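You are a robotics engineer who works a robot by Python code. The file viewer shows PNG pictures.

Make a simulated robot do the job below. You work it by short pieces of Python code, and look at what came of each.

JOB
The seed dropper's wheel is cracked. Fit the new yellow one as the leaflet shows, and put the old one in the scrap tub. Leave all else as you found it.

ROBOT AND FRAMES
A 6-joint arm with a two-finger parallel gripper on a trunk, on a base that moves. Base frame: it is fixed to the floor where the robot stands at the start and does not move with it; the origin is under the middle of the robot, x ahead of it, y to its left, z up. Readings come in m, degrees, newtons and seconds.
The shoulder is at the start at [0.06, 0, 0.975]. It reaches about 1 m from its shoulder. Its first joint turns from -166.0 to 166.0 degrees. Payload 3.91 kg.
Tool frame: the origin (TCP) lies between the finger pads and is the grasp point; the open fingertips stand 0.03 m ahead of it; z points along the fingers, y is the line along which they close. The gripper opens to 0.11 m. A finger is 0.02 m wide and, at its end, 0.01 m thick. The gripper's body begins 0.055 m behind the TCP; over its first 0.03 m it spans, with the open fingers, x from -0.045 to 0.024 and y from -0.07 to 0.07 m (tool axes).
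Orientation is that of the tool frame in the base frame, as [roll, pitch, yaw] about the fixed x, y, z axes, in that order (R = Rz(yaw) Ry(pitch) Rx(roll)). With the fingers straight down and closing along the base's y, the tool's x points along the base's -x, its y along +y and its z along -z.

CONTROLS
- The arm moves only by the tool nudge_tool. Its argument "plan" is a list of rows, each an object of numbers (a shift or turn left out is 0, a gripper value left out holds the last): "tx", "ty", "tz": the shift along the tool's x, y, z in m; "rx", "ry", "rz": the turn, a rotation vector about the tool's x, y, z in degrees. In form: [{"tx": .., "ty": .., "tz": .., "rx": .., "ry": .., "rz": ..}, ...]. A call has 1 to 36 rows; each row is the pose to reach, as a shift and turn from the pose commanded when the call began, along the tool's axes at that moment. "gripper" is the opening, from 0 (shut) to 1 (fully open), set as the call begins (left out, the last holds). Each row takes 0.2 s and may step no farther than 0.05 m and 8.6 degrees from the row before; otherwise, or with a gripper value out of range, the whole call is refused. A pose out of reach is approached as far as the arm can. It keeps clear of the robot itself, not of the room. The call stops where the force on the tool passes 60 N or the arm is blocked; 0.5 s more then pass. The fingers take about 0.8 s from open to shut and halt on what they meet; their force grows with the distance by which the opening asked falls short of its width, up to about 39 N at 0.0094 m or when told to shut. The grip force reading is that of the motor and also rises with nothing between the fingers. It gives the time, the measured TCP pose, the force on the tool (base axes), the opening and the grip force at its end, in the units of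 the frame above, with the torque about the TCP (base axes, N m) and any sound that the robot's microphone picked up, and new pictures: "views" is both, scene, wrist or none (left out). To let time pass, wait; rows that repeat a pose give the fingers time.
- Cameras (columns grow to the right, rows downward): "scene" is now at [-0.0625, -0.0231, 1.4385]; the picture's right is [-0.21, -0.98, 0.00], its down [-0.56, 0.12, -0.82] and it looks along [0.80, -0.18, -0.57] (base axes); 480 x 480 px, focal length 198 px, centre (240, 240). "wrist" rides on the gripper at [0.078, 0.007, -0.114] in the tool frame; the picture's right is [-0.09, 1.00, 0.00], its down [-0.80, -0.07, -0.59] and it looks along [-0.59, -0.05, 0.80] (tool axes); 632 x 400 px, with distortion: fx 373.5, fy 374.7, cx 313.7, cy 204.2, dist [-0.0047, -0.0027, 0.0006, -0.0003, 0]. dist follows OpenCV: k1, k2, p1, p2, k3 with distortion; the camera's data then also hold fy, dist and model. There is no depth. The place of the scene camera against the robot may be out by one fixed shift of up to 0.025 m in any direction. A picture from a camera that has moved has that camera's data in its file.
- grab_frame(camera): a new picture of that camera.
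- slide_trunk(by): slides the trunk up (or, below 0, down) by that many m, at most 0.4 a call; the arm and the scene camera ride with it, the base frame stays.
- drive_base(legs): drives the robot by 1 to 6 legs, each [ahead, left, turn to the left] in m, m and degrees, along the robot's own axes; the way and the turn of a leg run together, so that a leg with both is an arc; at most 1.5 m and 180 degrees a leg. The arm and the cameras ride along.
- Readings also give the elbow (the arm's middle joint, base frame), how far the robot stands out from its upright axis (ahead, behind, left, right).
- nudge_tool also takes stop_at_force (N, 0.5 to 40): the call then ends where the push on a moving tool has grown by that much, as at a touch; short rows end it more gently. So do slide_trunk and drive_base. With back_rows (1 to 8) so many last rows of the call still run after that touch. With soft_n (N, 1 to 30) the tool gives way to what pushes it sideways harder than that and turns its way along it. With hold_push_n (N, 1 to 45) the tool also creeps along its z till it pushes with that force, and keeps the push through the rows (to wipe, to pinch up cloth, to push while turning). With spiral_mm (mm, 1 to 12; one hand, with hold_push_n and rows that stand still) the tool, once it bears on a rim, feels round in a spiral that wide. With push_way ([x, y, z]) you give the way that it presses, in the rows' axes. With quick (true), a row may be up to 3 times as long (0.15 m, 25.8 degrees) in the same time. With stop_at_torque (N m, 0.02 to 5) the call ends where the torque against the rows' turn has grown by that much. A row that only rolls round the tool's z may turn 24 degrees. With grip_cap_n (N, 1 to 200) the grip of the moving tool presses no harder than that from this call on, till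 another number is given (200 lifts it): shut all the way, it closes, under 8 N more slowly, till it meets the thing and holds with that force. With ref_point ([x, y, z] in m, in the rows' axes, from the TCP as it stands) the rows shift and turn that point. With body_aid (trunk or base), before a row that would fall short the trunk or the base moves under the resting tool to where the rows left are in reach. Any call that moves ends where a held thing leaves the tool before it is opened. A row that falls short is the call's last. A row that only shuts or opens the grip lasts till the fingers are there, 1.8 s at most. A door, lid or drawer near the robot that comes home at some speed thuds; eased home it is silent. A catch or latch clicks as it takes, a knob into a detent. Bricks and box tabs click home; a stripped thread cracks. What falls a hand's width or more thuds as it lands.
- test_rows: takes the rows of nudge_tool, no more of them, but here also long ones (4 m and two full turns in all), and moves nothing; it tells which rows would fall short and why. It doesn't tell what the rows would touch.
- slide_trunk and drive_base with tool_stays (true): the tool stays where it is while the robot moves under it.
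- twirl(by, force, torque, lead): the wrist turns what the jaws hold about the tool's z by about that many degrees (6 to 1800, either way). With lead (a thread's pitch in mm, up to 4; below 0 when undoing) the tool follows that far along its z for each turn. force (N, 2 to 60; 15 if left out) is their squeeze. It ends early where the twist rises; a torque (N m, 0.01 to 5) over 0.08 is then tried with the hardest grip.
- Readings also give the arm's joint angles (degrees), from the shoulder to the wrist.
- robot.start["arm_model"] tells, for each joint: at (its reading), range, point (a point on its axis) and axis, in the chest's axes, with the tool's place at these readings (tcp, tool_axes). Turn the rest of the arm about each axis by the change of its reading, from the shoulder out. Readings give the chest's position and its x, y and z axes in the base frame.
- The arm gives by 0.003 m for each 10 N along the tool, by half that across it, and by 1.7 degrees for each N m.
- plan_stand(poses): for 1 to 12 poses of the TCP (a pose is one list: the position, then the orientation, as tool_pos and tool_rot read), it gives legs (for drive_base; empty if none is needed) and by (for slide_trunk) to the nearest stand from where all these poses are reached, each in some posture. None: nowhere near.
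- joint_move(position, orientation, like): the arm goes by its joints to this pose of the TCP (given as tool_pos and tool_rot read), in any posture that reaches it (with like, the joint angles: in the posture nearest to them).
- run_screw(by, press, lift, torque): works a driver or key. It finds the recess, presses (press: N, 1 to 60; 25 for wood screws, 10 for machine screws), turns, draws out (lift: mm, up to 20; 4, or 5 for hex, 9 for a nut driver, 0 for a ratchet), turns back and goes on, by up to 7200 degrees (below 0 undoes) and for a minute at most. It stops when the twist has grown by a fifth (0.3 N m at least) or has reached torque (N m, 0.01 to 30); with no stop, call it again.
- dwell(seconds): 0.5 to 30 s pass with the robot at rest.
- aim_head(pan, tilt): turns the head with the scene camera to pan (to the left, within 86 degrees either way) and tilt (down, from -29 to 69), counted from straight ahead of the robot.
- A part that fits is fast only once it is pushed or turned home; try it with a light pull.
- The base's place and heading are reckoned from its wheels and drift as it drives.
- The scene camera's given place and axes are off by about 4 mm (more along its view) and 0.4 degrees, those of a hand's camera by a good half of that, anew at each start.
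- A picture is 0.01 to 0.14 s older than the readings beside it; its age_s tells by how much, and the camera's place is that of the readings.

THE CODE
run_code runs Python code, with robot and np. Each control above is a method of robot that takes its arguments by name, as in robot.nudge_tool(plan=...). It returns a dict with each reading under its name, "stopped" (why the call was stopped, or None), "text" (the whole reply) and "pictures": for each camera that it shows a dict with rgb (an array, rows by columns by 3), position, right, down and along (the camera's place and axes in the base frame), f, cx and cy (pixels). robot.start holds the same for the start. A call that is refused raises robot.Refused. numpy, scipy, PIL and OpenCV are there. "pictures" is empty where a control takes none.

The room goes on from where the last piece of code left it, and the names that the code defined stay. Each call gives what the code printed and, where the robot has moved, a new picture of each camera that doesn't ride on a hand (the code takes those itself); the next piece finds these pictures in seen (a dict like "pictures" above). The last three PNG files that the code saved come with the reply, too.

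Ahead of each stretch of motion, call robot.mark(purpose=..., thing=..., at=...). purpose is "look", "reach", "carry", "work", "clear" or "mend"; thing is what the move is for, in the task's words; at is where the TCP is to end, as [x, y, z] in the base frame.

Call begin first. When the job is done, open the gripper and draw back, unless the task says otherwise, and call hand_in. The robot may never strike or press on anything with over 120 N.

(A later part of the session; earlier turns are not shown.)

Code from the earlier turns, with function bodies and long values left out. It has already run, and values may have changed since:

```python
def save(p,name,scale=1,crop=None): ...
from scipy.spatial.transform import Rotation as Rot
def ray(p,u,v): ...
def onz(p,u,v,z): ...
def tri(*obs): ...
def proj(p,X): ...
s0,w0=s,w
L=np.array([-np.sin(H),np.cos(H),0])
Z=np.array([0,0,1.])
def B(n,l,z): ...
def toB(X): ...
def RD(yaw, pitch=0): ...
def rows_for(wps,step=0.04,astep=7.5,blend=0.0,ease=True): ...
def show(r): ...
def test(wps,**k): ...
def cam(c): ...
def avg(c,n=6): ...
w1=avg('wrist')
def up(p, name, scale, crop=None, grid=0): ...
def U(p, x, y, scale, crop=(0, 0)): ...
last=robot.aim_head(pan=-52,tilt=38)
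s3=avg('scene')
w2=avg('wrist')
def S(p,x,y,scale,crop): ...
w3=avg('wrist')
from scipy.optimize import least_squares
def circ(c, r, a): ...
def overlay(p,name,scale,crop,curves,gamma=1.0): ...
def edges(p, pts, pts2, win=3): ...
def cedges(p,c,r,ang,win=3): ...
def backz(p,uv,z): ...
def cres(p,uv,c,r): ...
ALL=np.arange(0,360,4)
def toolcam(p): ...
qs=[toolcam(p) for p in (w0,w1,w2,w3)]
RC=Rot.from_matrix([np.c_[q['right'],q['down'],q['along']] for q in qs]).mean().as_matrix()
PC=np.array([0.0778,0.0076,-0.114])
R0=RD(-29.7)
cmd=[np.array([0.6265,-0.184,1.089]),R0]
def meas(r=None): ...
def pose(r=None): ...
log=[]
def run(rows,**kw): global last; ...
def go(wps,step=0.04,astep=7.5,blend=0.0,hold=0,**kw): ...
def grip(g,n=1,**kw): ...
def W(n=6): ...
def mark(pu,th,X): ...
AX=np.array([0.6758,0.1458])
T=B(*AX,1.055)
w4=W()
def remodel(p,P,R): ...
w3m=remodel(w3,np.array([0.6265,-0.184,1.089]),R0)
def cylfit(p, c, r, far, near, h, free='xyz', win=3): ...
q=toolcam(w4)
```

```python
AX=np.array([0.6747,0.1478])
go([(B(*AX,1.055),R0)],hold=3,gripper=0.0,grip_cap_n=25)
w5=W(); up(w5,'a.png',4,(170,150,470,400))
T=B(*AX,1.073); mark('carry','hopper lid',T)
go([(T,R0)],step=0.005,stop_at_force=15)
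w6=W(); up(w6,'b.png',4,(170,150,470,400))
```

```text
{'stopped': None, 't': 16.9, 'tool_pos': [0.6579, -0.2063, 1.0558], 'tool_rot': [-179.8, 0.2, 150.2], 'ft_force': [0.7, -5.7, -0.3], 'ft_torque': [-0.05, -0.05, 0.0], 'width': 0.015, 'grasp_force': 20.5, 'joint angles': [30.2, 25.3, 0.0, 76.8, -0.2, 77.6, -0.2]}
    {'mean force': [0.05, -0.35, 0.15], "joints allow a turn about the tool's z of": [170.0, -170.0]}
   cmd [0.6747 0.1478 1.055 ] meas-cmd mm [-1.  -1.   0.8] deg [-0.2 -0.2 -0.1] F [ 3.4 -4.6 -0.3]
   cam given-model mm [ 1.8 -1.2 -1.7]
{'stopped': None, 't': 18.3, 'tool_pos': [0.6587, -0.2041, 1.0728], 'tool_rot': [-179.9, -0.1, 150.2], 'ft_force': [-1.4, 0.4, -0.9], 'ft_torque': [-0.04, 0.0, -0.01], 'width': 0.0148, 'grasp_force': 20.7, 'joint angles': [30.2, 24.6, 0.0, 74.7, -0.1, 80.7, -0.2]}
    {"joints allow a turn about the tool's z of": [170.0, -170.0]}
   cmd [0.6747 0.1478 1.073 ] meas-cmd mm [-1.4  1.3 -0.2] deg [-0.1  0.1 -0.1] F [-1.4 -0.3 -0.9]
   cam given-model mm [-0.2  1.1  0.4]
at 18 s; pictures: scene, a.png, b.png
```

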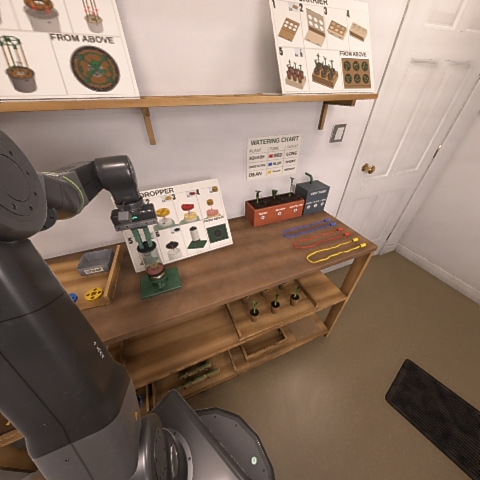

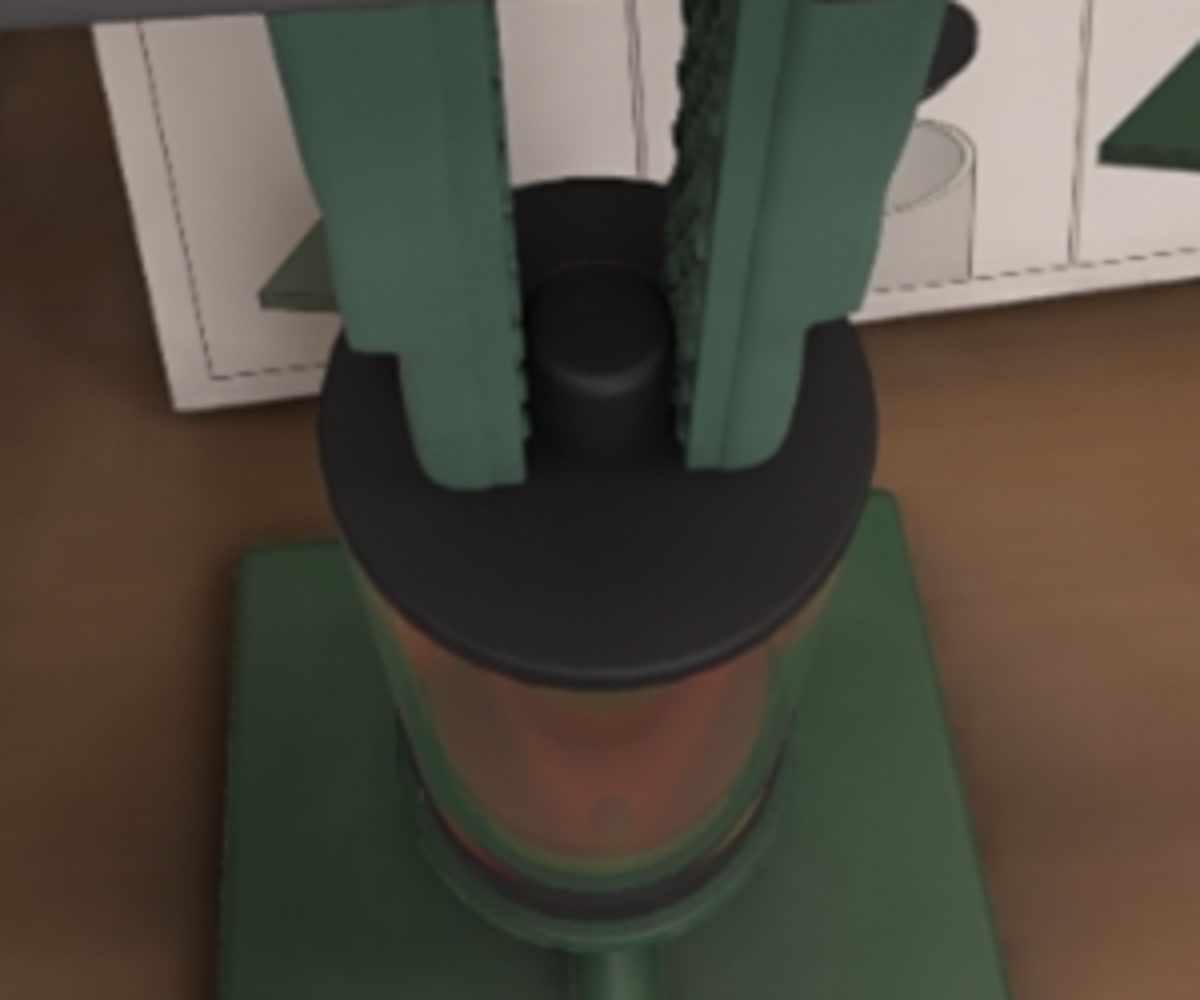

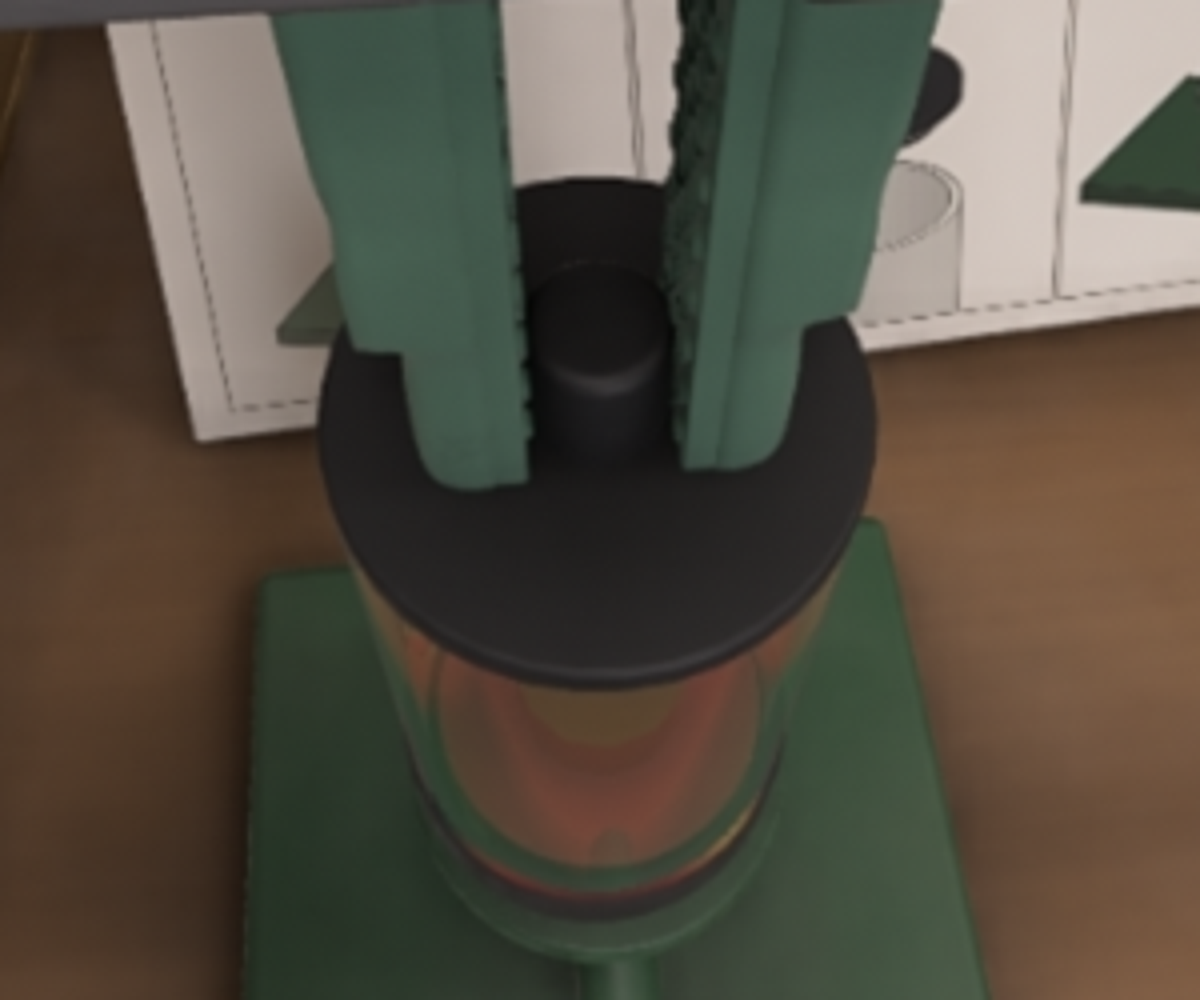

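```python
LID=np.array([0.705,-0.085])
mark('carry','hopper lid',B(*LID,0.902))
go([(B(0.68,0.07,1.078),R0),(B(*LID,0.99),R0),(B(*LID,0.918),R0)],blend=0.03)
w7=W(); up(w7,'a.png',2.5)
go([(B(*LID,0.89),R0)],step=0.002,stop_at_force=3)
w8=W(); up(w8,'b.png',4,(170,150,470,400))
```

```text
{'stopped': 'stopped in row 6: the held thing left the tool; the commanded pose is now the measured one', 't': 19.9, 'tool_pos': [0.5954, -0.3473, 1.0347], 'tool_rot': [180.0, -0.2, 150.4], 'ft_force': [-0.2, -0.8, -0.8], 'ft_torque': [0.01, -0.01, -0.02], 'width': 0.003, 'grasp_force': 0.2, 'joint angles': [47.1, 33.7, 0.0, 67.6, 0.1, 78.7, -17.3]}
    {"joints allow a turn about the tool's z of": [190.0, -150.0], 'heard': 'thud', 'stopped in row 6': 'the held thing left the tool; the commanded pose is now the measured one'}
   cmd [ 0.705 -0.085  0.918] meas-cmd mm [-15.7  78.3 116.7] deg [-0.   0.2  0.1] F [ 0.2 -0.8 -0.8]
   cmd z reset
   cam given-model mm [-14.5  78.5  -1. ]
Traceback (most recent call last):
  File "code14", line 6, in <module>
    go([(B(*LID,0.89),R0)],step=0.002,stop_at_force=3)
    ~~^^^^^^^^^^^^^^^^^^^^^^^^^^^^^^^^^^^^^^^^^^^^^^^^
  File "code11", line 26, in go
    return run(rows,**kw)
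  File "code11", line 15, in run
    last=robot.nudge_tool(plan=rows,**kw); show(last)
Refused: the rows must be a list of 1 to 36 entries
at 20 s; pictures: scene, a.png
```

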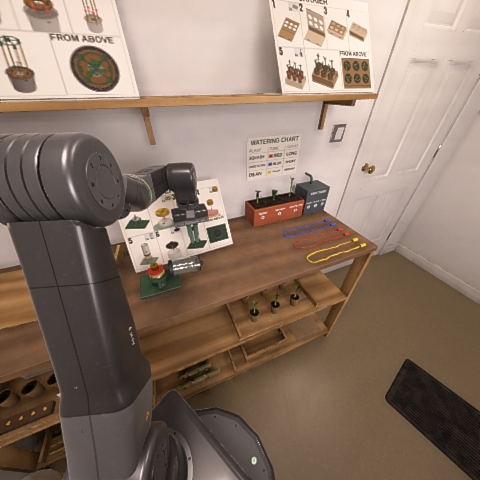

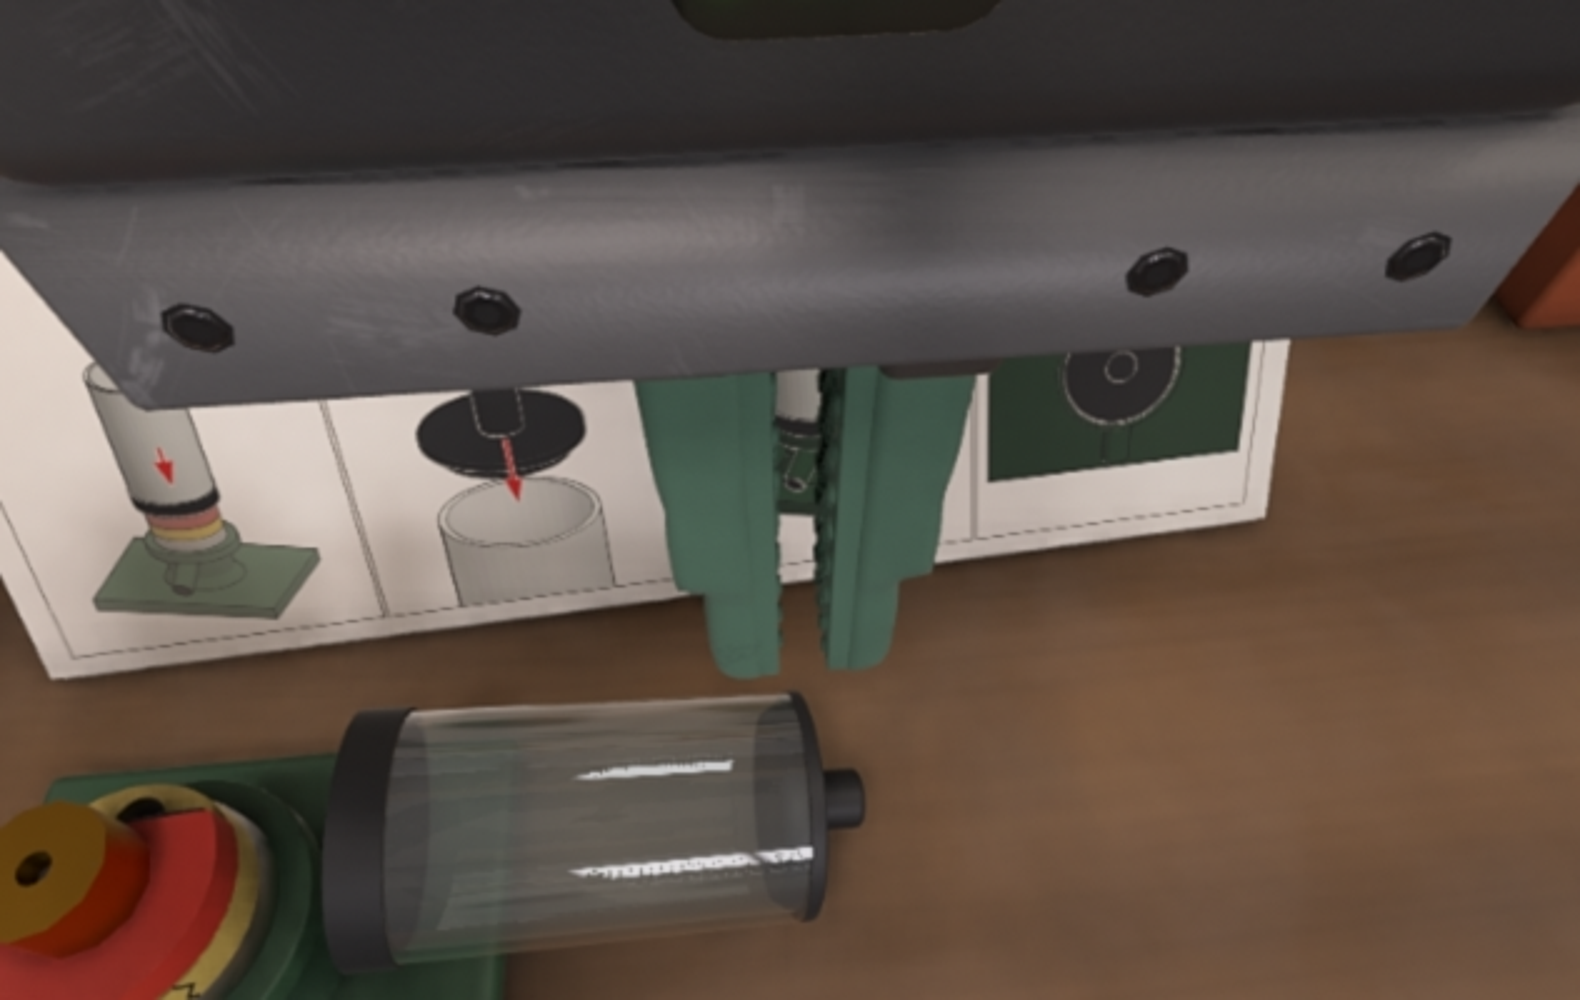

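```python
def resync():
    p=robot.grab_frame(camera='wrist')['pictures']['wrist']
    Rc=Rot.from_matrix(np.c_[p['right'],p['down'],p['along']]@RC.T)
    P,R=meas(); R=Rot.concatenate([R,Rc]).mean()
    if (R*cmd[1].inv()).magnitude()>np.radians(0.4): cmd[1]=R
    Pm=(P+np.array(p['position'])-cmd[1].apply(PC))/2
    return Pm
cmd[0]=resync(); print(toB(cmd[0]))
w7=W(); up(w7,'a.png',4,(0,250,380,400))
s4=avg('scene'); save(s4,'s.png',9,(100,210,240,320))
save(s3,'s2.png',9,(100,210,240,320))
```

```text
[ 0.6899 -0.0066  1.0342]
   cam given-model mm [ 0.6  0.1 -0.5]
at 20 s; pictures: a.png, s.png, s2.png
```

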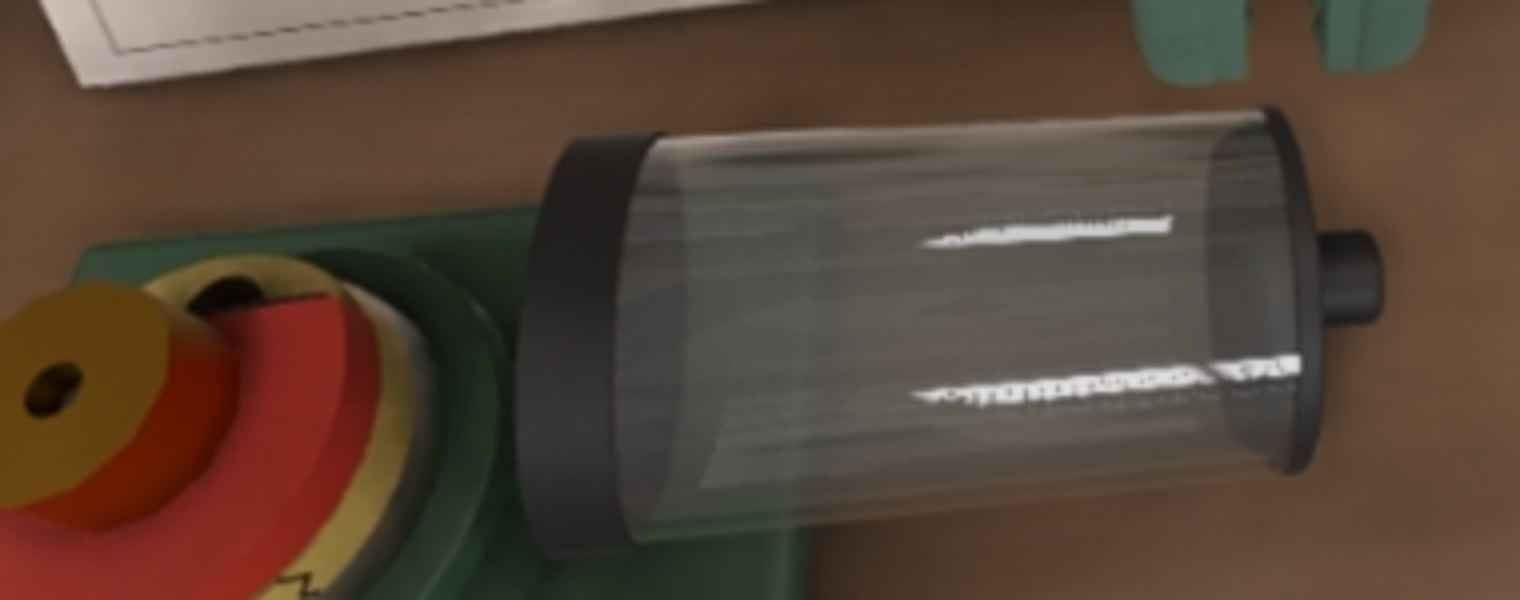

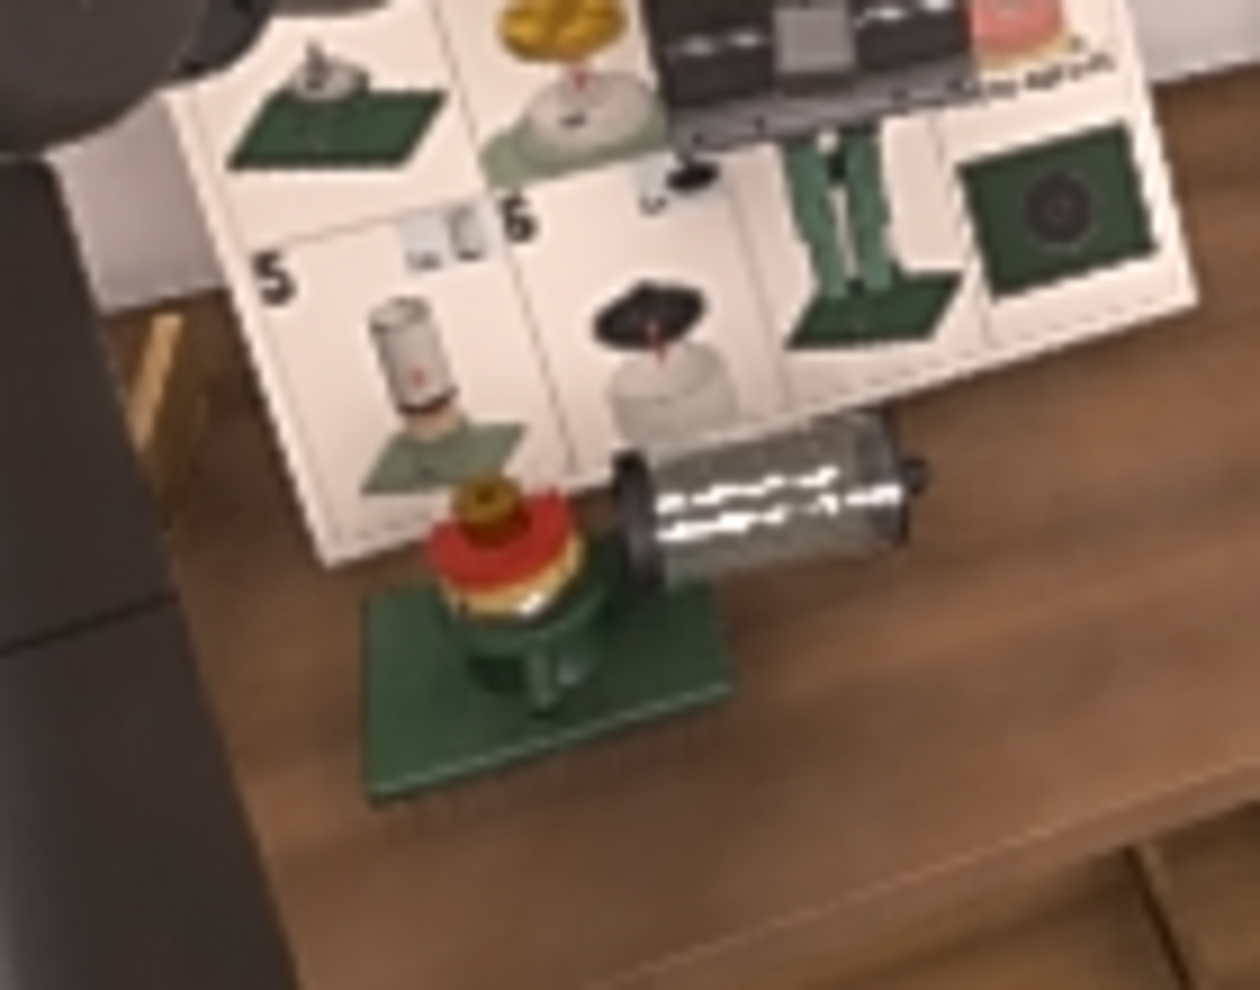

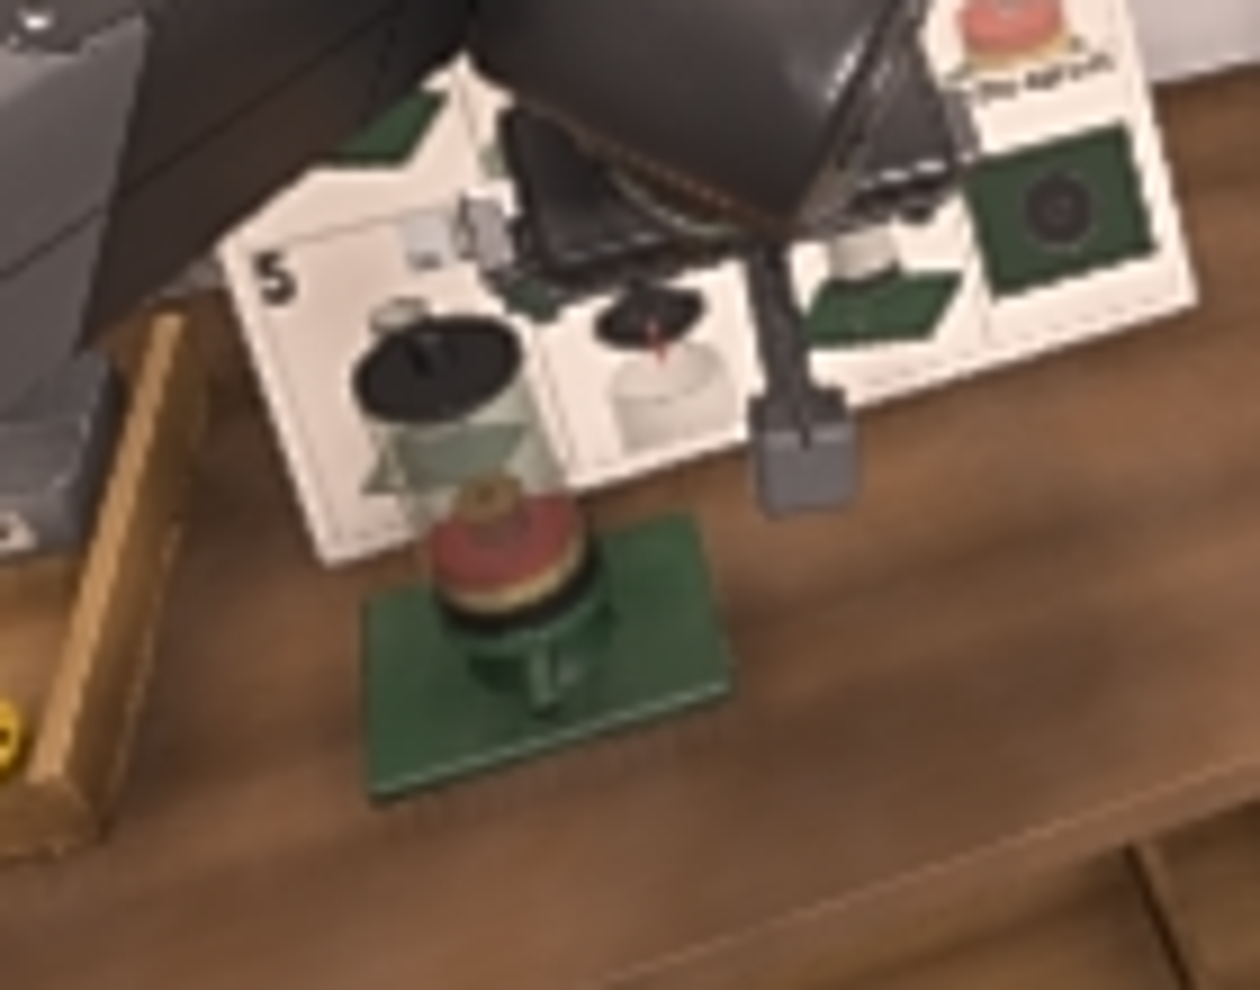

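```python
def c3(C,d,r,a):
    d=d/np.linalg.norm(d); e1=np.cross(d,Z) if abs(d[2])<.9 else np.cross(d,-L); e1/=np.linalg.norm(e1); e2=np.cross(d,e1); a=np.radians(a)
    return C+r*(np.cos(a)[:,None]*e1+np.sin(a)[:,None]*e2)
def dist2curve(p,uv,cv):
    q=proj(p,cv); return np.array([np.linalg.norm(q-u,axis=1).min() for u in uv])
def UU(p,pts,sc,cr): return np.array([U(p,x,y,sc,cr)[1:] for x,y in pts])
e1=UU(w7,[(578,140),(545,195),(525,290),(517,400),(522,500),(548,557)],4,(0,250))
e2=UU(w7,[(662,133),(632,190),(618,290),(612,400),(620,500),(638,546)],4,(0,250))
e3=UU(w7,[(1275,105),(1303,150),(1320,230),(1325,330),(1320,420),(1303,472)],4,(0,250))
FA=np.arange(0,360,.2)
def hop(x):
    A=B(*x[:3]);C=B(*x[3:6]);d=(C-A)/np.linalg.norm(C-A); return A,C,d
def fn(x):
    A,C,d=hop(x)
    return np.r_[dist2curve(w7,e1,c3(A,d,x[6],FA)),dist2curve(w7,e2,c3(A+d*x[7],d,x[6],FA)),dist2curve(w7,e3,c3(C,d,0.0305,FA)),(x[6]-0.0313)*2000,(x[2]-x[5]-0.010)*300]
f=least_squares(fn,[0.70,0.10,0.90,0.70,-0.01,0.89,0.0313,0.014],x_scale=1e-3,diff_step=None); print(f.x,np.abs(f.fun).mean())
HA,HC,Hd=hop(f.x); print(np.linalg.norm(HC-HA),toB(Hd))
overlay(w7,'a.png',4,(0,250,380,400),[c3(HA,Hd,f.x[6],ALL),c3(HC,Hd,.0305,ALL),c3(HC+Hd*.016,Hd,.008,ALL)])
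# bench / plate heights from the wide baseline
print('plate far-left',*[(toB(a),b) for a,b in [tri(U(w7,80,250,4,(0,250)),U(w4,285,690,5,(170,150)),U(w3m,368,560,5,(170,150)))]])
print('leaflet BL',*[(toB(a),b) for a,b in [tri(U(w7,83,88,4,(0,250)),U(w4,206,517,5,(170,150)))]])
print('leaflet BR',*[(toB(a),b) for a,b in [tri(U(w7,1266,517,2.5),U(w3m,1502,463,2.5))]])
print('nut hole',*[(toB(a),b) for a,b in [tri(U(w7,54,390,4,(0,250)),U(w3m,747,595,5,(170,150)))]])
```

```text
[ 0.6908  0.1036  0.9059  0.6939 -0.0095  0.8935  0.0314  0.0125] 0.3605511995232392
0.11386606094591765 [ 0.0274 -0.9937 -0.109 ]
plate far-left (array([0.7278, 0.2174, 0.8701]), [0.0007, 0.0014, 0.0012])
leaflet BL (array([0.7671, 0.2373, 0.8601]), [0.0005, 0.0005])
leaflet BR (array([ 0.7919, -0.1895,  0.8648]), [0.0001, 0.0001])
nut hole (array([0.6737, 0.1468, 0.956 ]), [0.0001, 0.0001])
at 20 s; pictures: a.png
```

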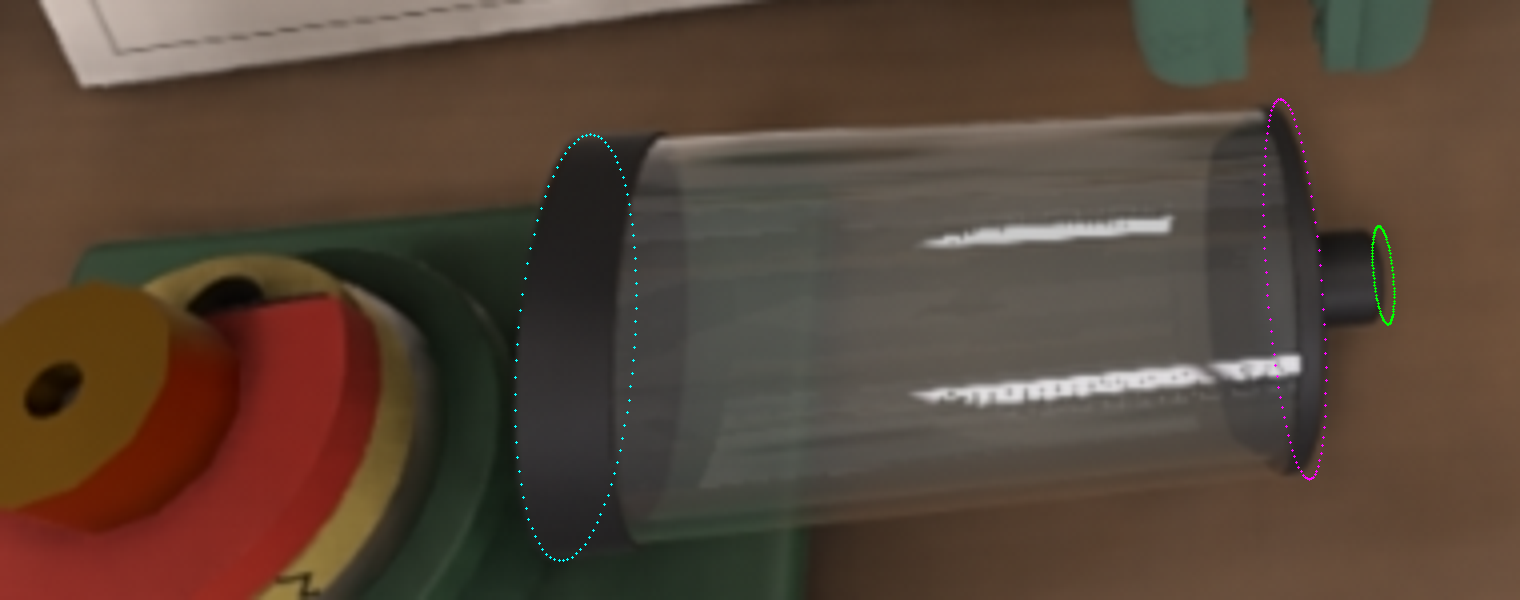

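```python
def run(rows,**kw):
    global last
    p0,Rr=pose()
    last=robot.nudge_tool(plan=rows,**kw); show(last)
    e=rows[-1]
    cmd[0]=p0+Rr.apply([e.get('tx',0),e.get('ty',0),e.get('tz',0)]); cmd[1]=Rr*Rot.from_rotvec([e.get('rx',0),e.get('ry',0),e.get('rz',0)],degrees=True)
    d=toB(meas()[0]-cmd[0]); da=(meas()[1]*cmd[1].inv()).as_rotvec(degrees=True)
    print('   cmd',toB(cmd[0]),'meas-cmd mm',(d*1000).round(1),'deg',toB(da).round(2),'F',toB(np.array(last['ft_force'])).round(1))
    if last['stopped'] or 'hold_push_n' in kw or 'soft_n' in kw:
        Pm=resync()
        if np.linalg.norm((Pm-cmd[0])[:2])>0.0018: cmd[0]=Pm
        else: cmd[0][2]=Pm[2]
        print('   cmd reset',toB(cmd[0]))
    else: log.append(np.r_[d,da])
    return last
HA=B(0.6915,0.1045,0.903);HC=B(0.6947,-0.0095,0.891);Hd=(HC-HA)/np.linalg.norm(HC-HA)
u=Z-(Z@Hd)*Hd;u/=np.linalg.norm(u);a=np.radians(48)
tz=-(Hd*np.cos(a)+u*np.sin(a));tx=-Hd*np.sin(a)+u*np.cos(a)
RG=Rot.from_matrix(np.c_[tx,np.cross(tz,tx),tz]); G=HC-0.045*Hd; TG=G-0.012*tz
print('leaflet top',toB(tri(S(s0,755,164,6,(200,160)),S(s3,705,172,6,(100,150)))[0]),toB(tri(S(s0,698,549,6,(200,160)),S(s3,798,562,6,(100,150)))[0]))
wp=[(TG-0.085*tz,RG)]
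test(wp+[(TG,RG)])
mark('mend','fallen hopper',TG)
go(wp,gripper=0.8)
w8=W(); overlay(w8,'a.png',2.5,(0,0,632,400),[c3(HA,Hd,.0314,ALL),c3(HC,Hd,.0305,ALL),c3(HC+Hd*.015,Hd,.008,ALL)])
s4=avg('scene'); save(s4,'s.png',7,(100,150,280,320))
```

```text
leaflet top [ 0.8964 -0.158   1.1231] [ 0.7624 -0.1721  0.8625]
every row is in reach
{'stopped': None, 't': 23.7, 'tool_pos': [0.5865, -0.3762, 0.9612], 'tool_rot': [180.0, -48.2, 62.0], 'ft_force': [0.6, -0.4, -1.3], 'ft_torque': [-0.02, 0.0, 0.01], 'width': 0.0877, 'grasp_force': 0.1, 'joint angles': [64.0, 53.6, 0.0, 49.6, 38.9, 105.7, 55.1]}
    {"joints allow a turn about the tool's z of": [110.0, -220.0]}
   cmd [ 0.6955 -0.0368  0.9606] meas-cmd mm [0.4 0.6 0.6] deg [0.19 0.01 0.09] F [ 0.7 -0.1 -1.3]
   cam given-model mm [ 0.7 -0.8 -0.3]
at 24 s; pictures: scene, a.png, s.png
```

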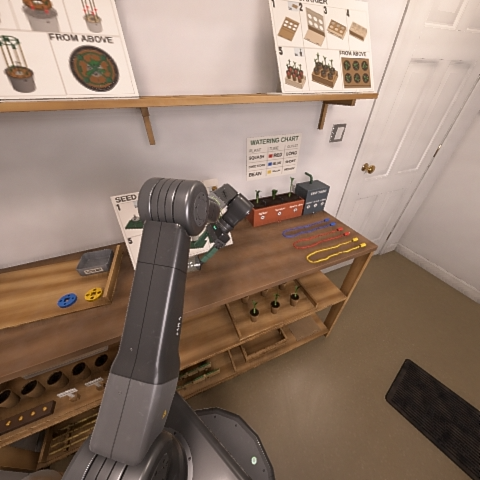

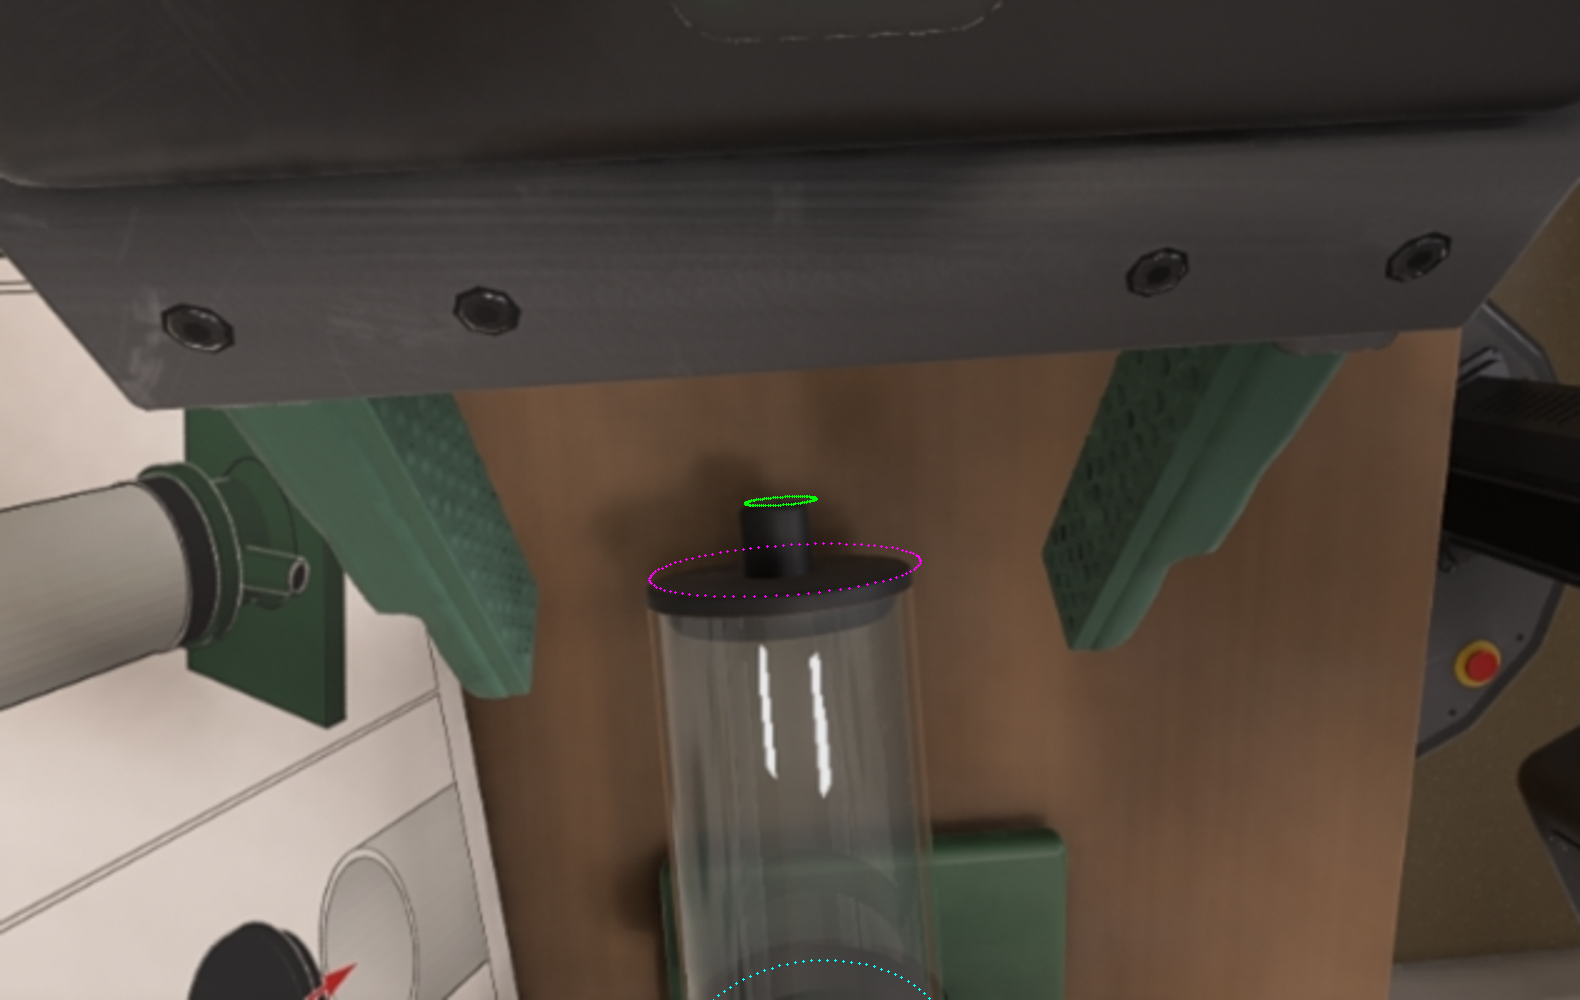

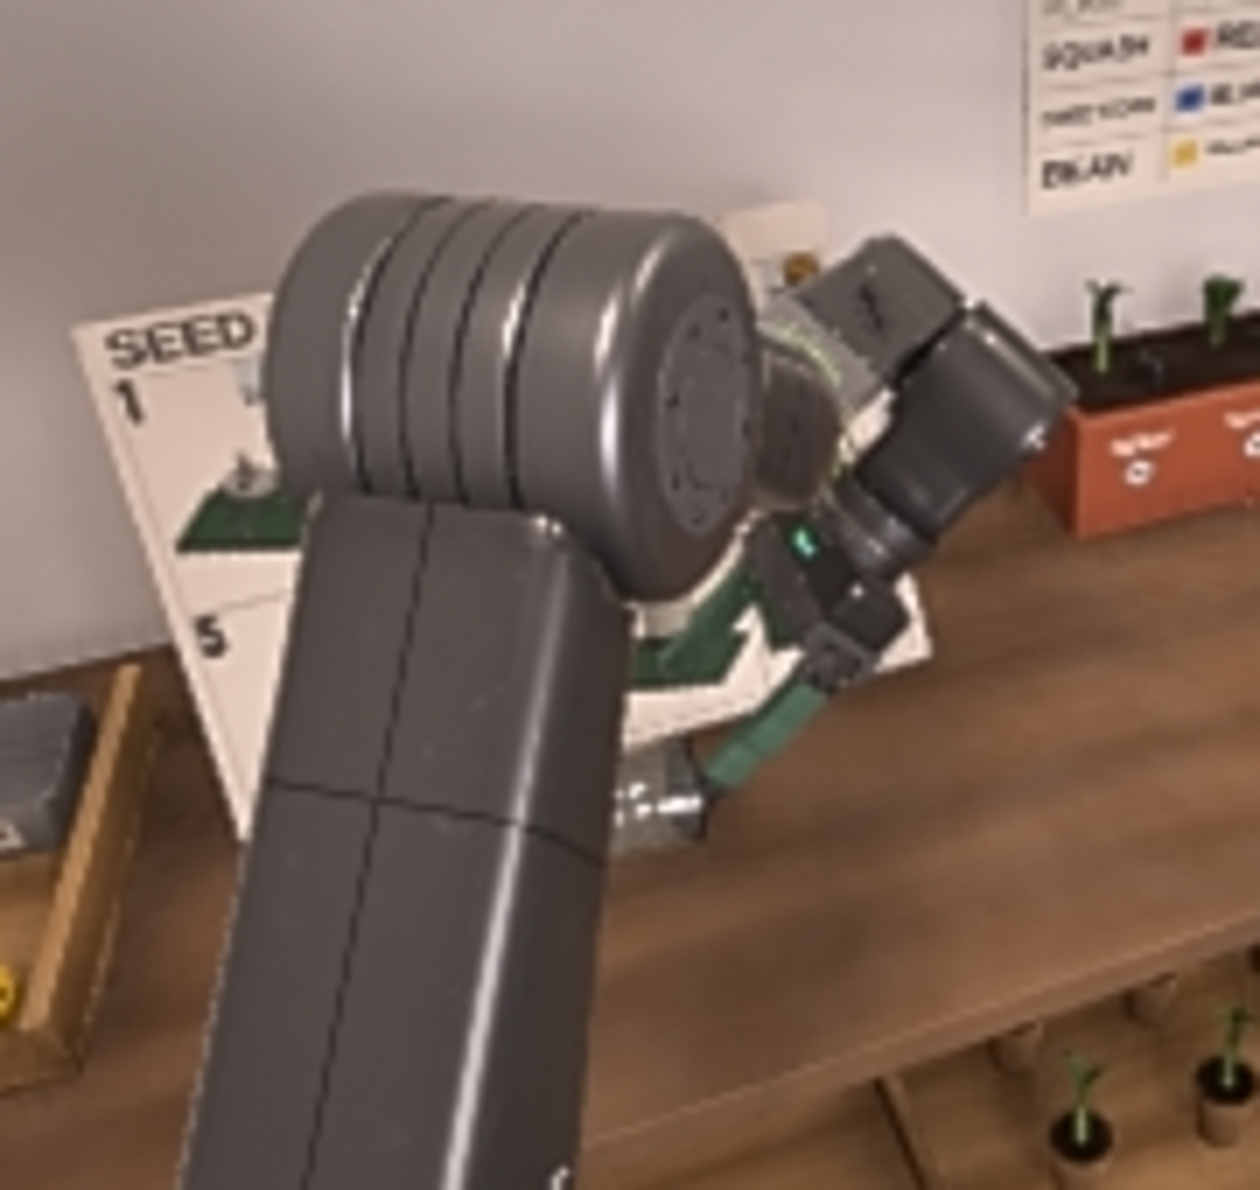

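```python
TG=TG+B(0.0012,0.002,0); G=G+B(0.0012,0.002,0); HA=HA+B(0.0012,0.002,0); HC=HC+B(0.0012,0.002,0)
go([(TG,RG)],step=0.022)
grip(0.0,2,grip_cap_n=30)
w9=W(); overlay(w9,'a.png',2.5,(0,0,632,400),[c3(HC,Hd,.0298,ALL),c3(HC+Hd*.015,Hd,.008,ALL)])
```

```text
{'stopped': None, 't': 25.2, 'tool_pos': [0.6187, -0.3178, 0.9063], 'tool_rot': [180.0, -48.2, 62.0], 'ft_force': [0.3, 0.0, 0.4], 'ft_torque': [0.01, 0.02, 0.0], 'width': 0.0877, 'grasp_force': 0.2, 'joint angles': [59.0, 53.2, 0.0, 60.5, 40.0, 94.6, 52.1]}
    {"joints allow a turn about the tool's z of": [120.0, -220.0]}
   cmd [0.6949 0.0283 0.9037] meas-cmd mm [-0.   2.2  2.6] deg [0.19 0.01 0.09] F [0.3 0.1 0.4]
{'stopped': None, 't': 27.0, 'tool_pos': [0.6191, -0.3177, 0.9065], 'tool_rot': [179.9, -48.2, 62.1], 'ft_force': [0.2, 0.6, -0.2], 'ft_torque': [-0.02, -0.01, 0.01], 'width': 0.0582, 'grasp_force': 27.3, 'joint angles': [59.0, 53.2, 0.0, 60.5, 40.0, 94.6, 52.1]}
    {'mean force': [-0.06, 0.05, 0.19], "joints allow a turn about the tool's z of": [120.0, -220.0]}
   cmd [0.6949 0.0283 0.9037] meas-cmd mm [0.3 2.5 2.8] deg [ 0.2  -0.06  0.12] F [-0.1  0.6 -0.2]
   cam given-model mm [1.7 1.1 1.3]
at 27 s; pictures: scene, a.png
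```

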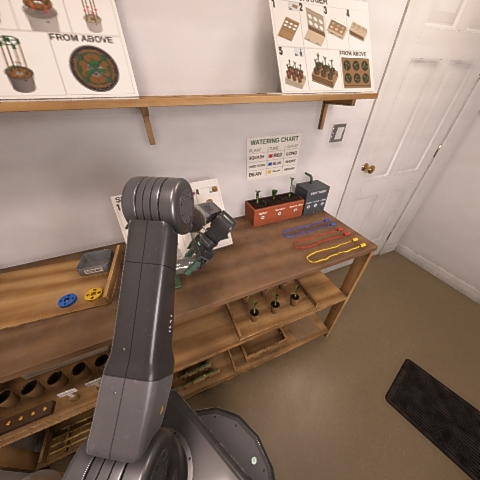

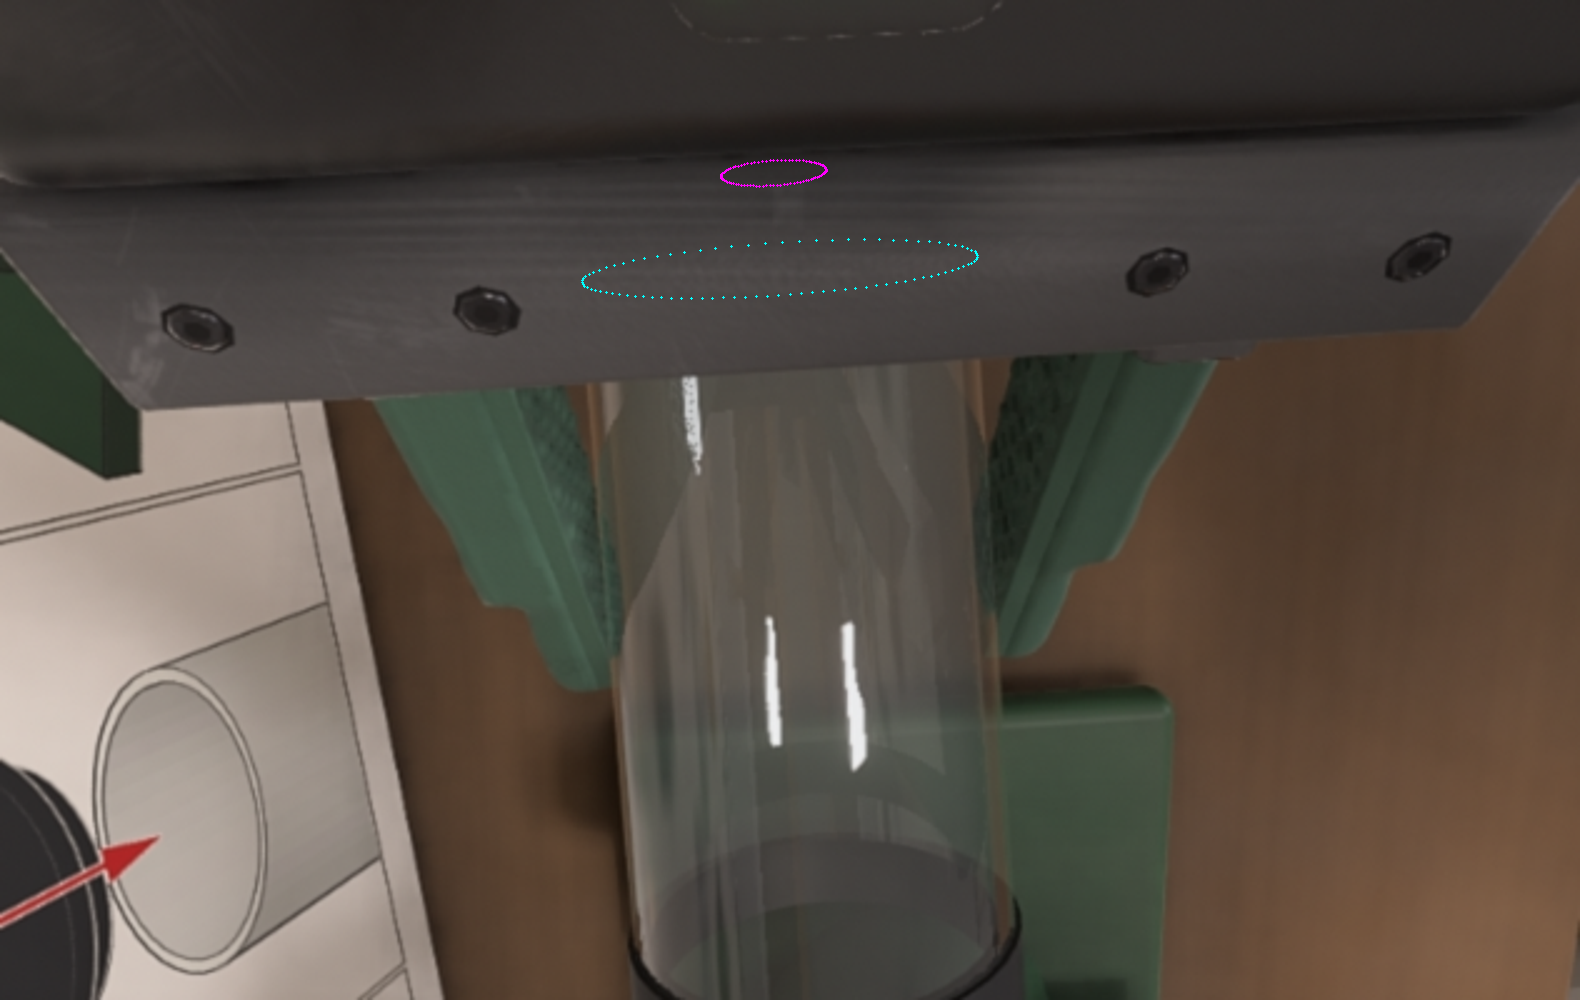

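```python
ax=np.cross(Hd,Z);ang=np.arccos(Hd@Z);Rup=Rot.from_rotvec(ax/np.linalg.norm(ax)*ang)
RU=Rup*RG
HOP=np.array([0.675,-0.12]); ZB=0.860
off=Rup.apply(TG-HA); print(toB(off))
TS=B(*HOP,ZB)+off
R1=Rot.from_rotvec(ax/np.linalg.norm(ax)*ang*0.06)*RG
wp=[(TG+B(0,-0.035,0.05),R1),(TS+0.028*Z,RU)]
test(wp+[(TS,RU)])
mark('mend','fallen hopper',TS)
go(wp,step=0.03,astep=7,blend=0.02)
w10=W(); overlay(w10,'a.png',2.5,(0,0,632,400),[circ([*HOP,ZB+.028],.0314,ALL),circ([*HOP,ZB+.028+.0125],.0314,ALL)])
s4=avg('scene'); save(s4,'s.png',7,(100,150,280,320))
```

```text
[-0.0003  0.0089  0.0777]
every row is in reach
{'stopped': None, 't': 30.6, 'tool_pos': [0.5319, -0.4308, 0.9663], 'tool_rot': [179.8, 48.0, 62.0], 'ft_force': [-0.4, 0.2, -0.5], 'ft_torque': [0.04, -0.02, -0.02], 'width': 0.0583, 'grasp_force': 27.7, 'joint angles': [46.7, 39.3, 0.0, 92.7, -64.5, 51.4, 115.9]}
    {"joints allow a turn about the tool's z of": [50.0, -280.0]}
   cmd [ 0.6747 -0.1111  0.9657] meas-cmd mm [0.7 0.4 0.6] deg [ 0.   -0.13  0.24] F [-0.4 -0.  -0.5]
   cam given-model mm [1.  0.  0.5]
at 31 s; pictures: scene, a.png, s.png
```

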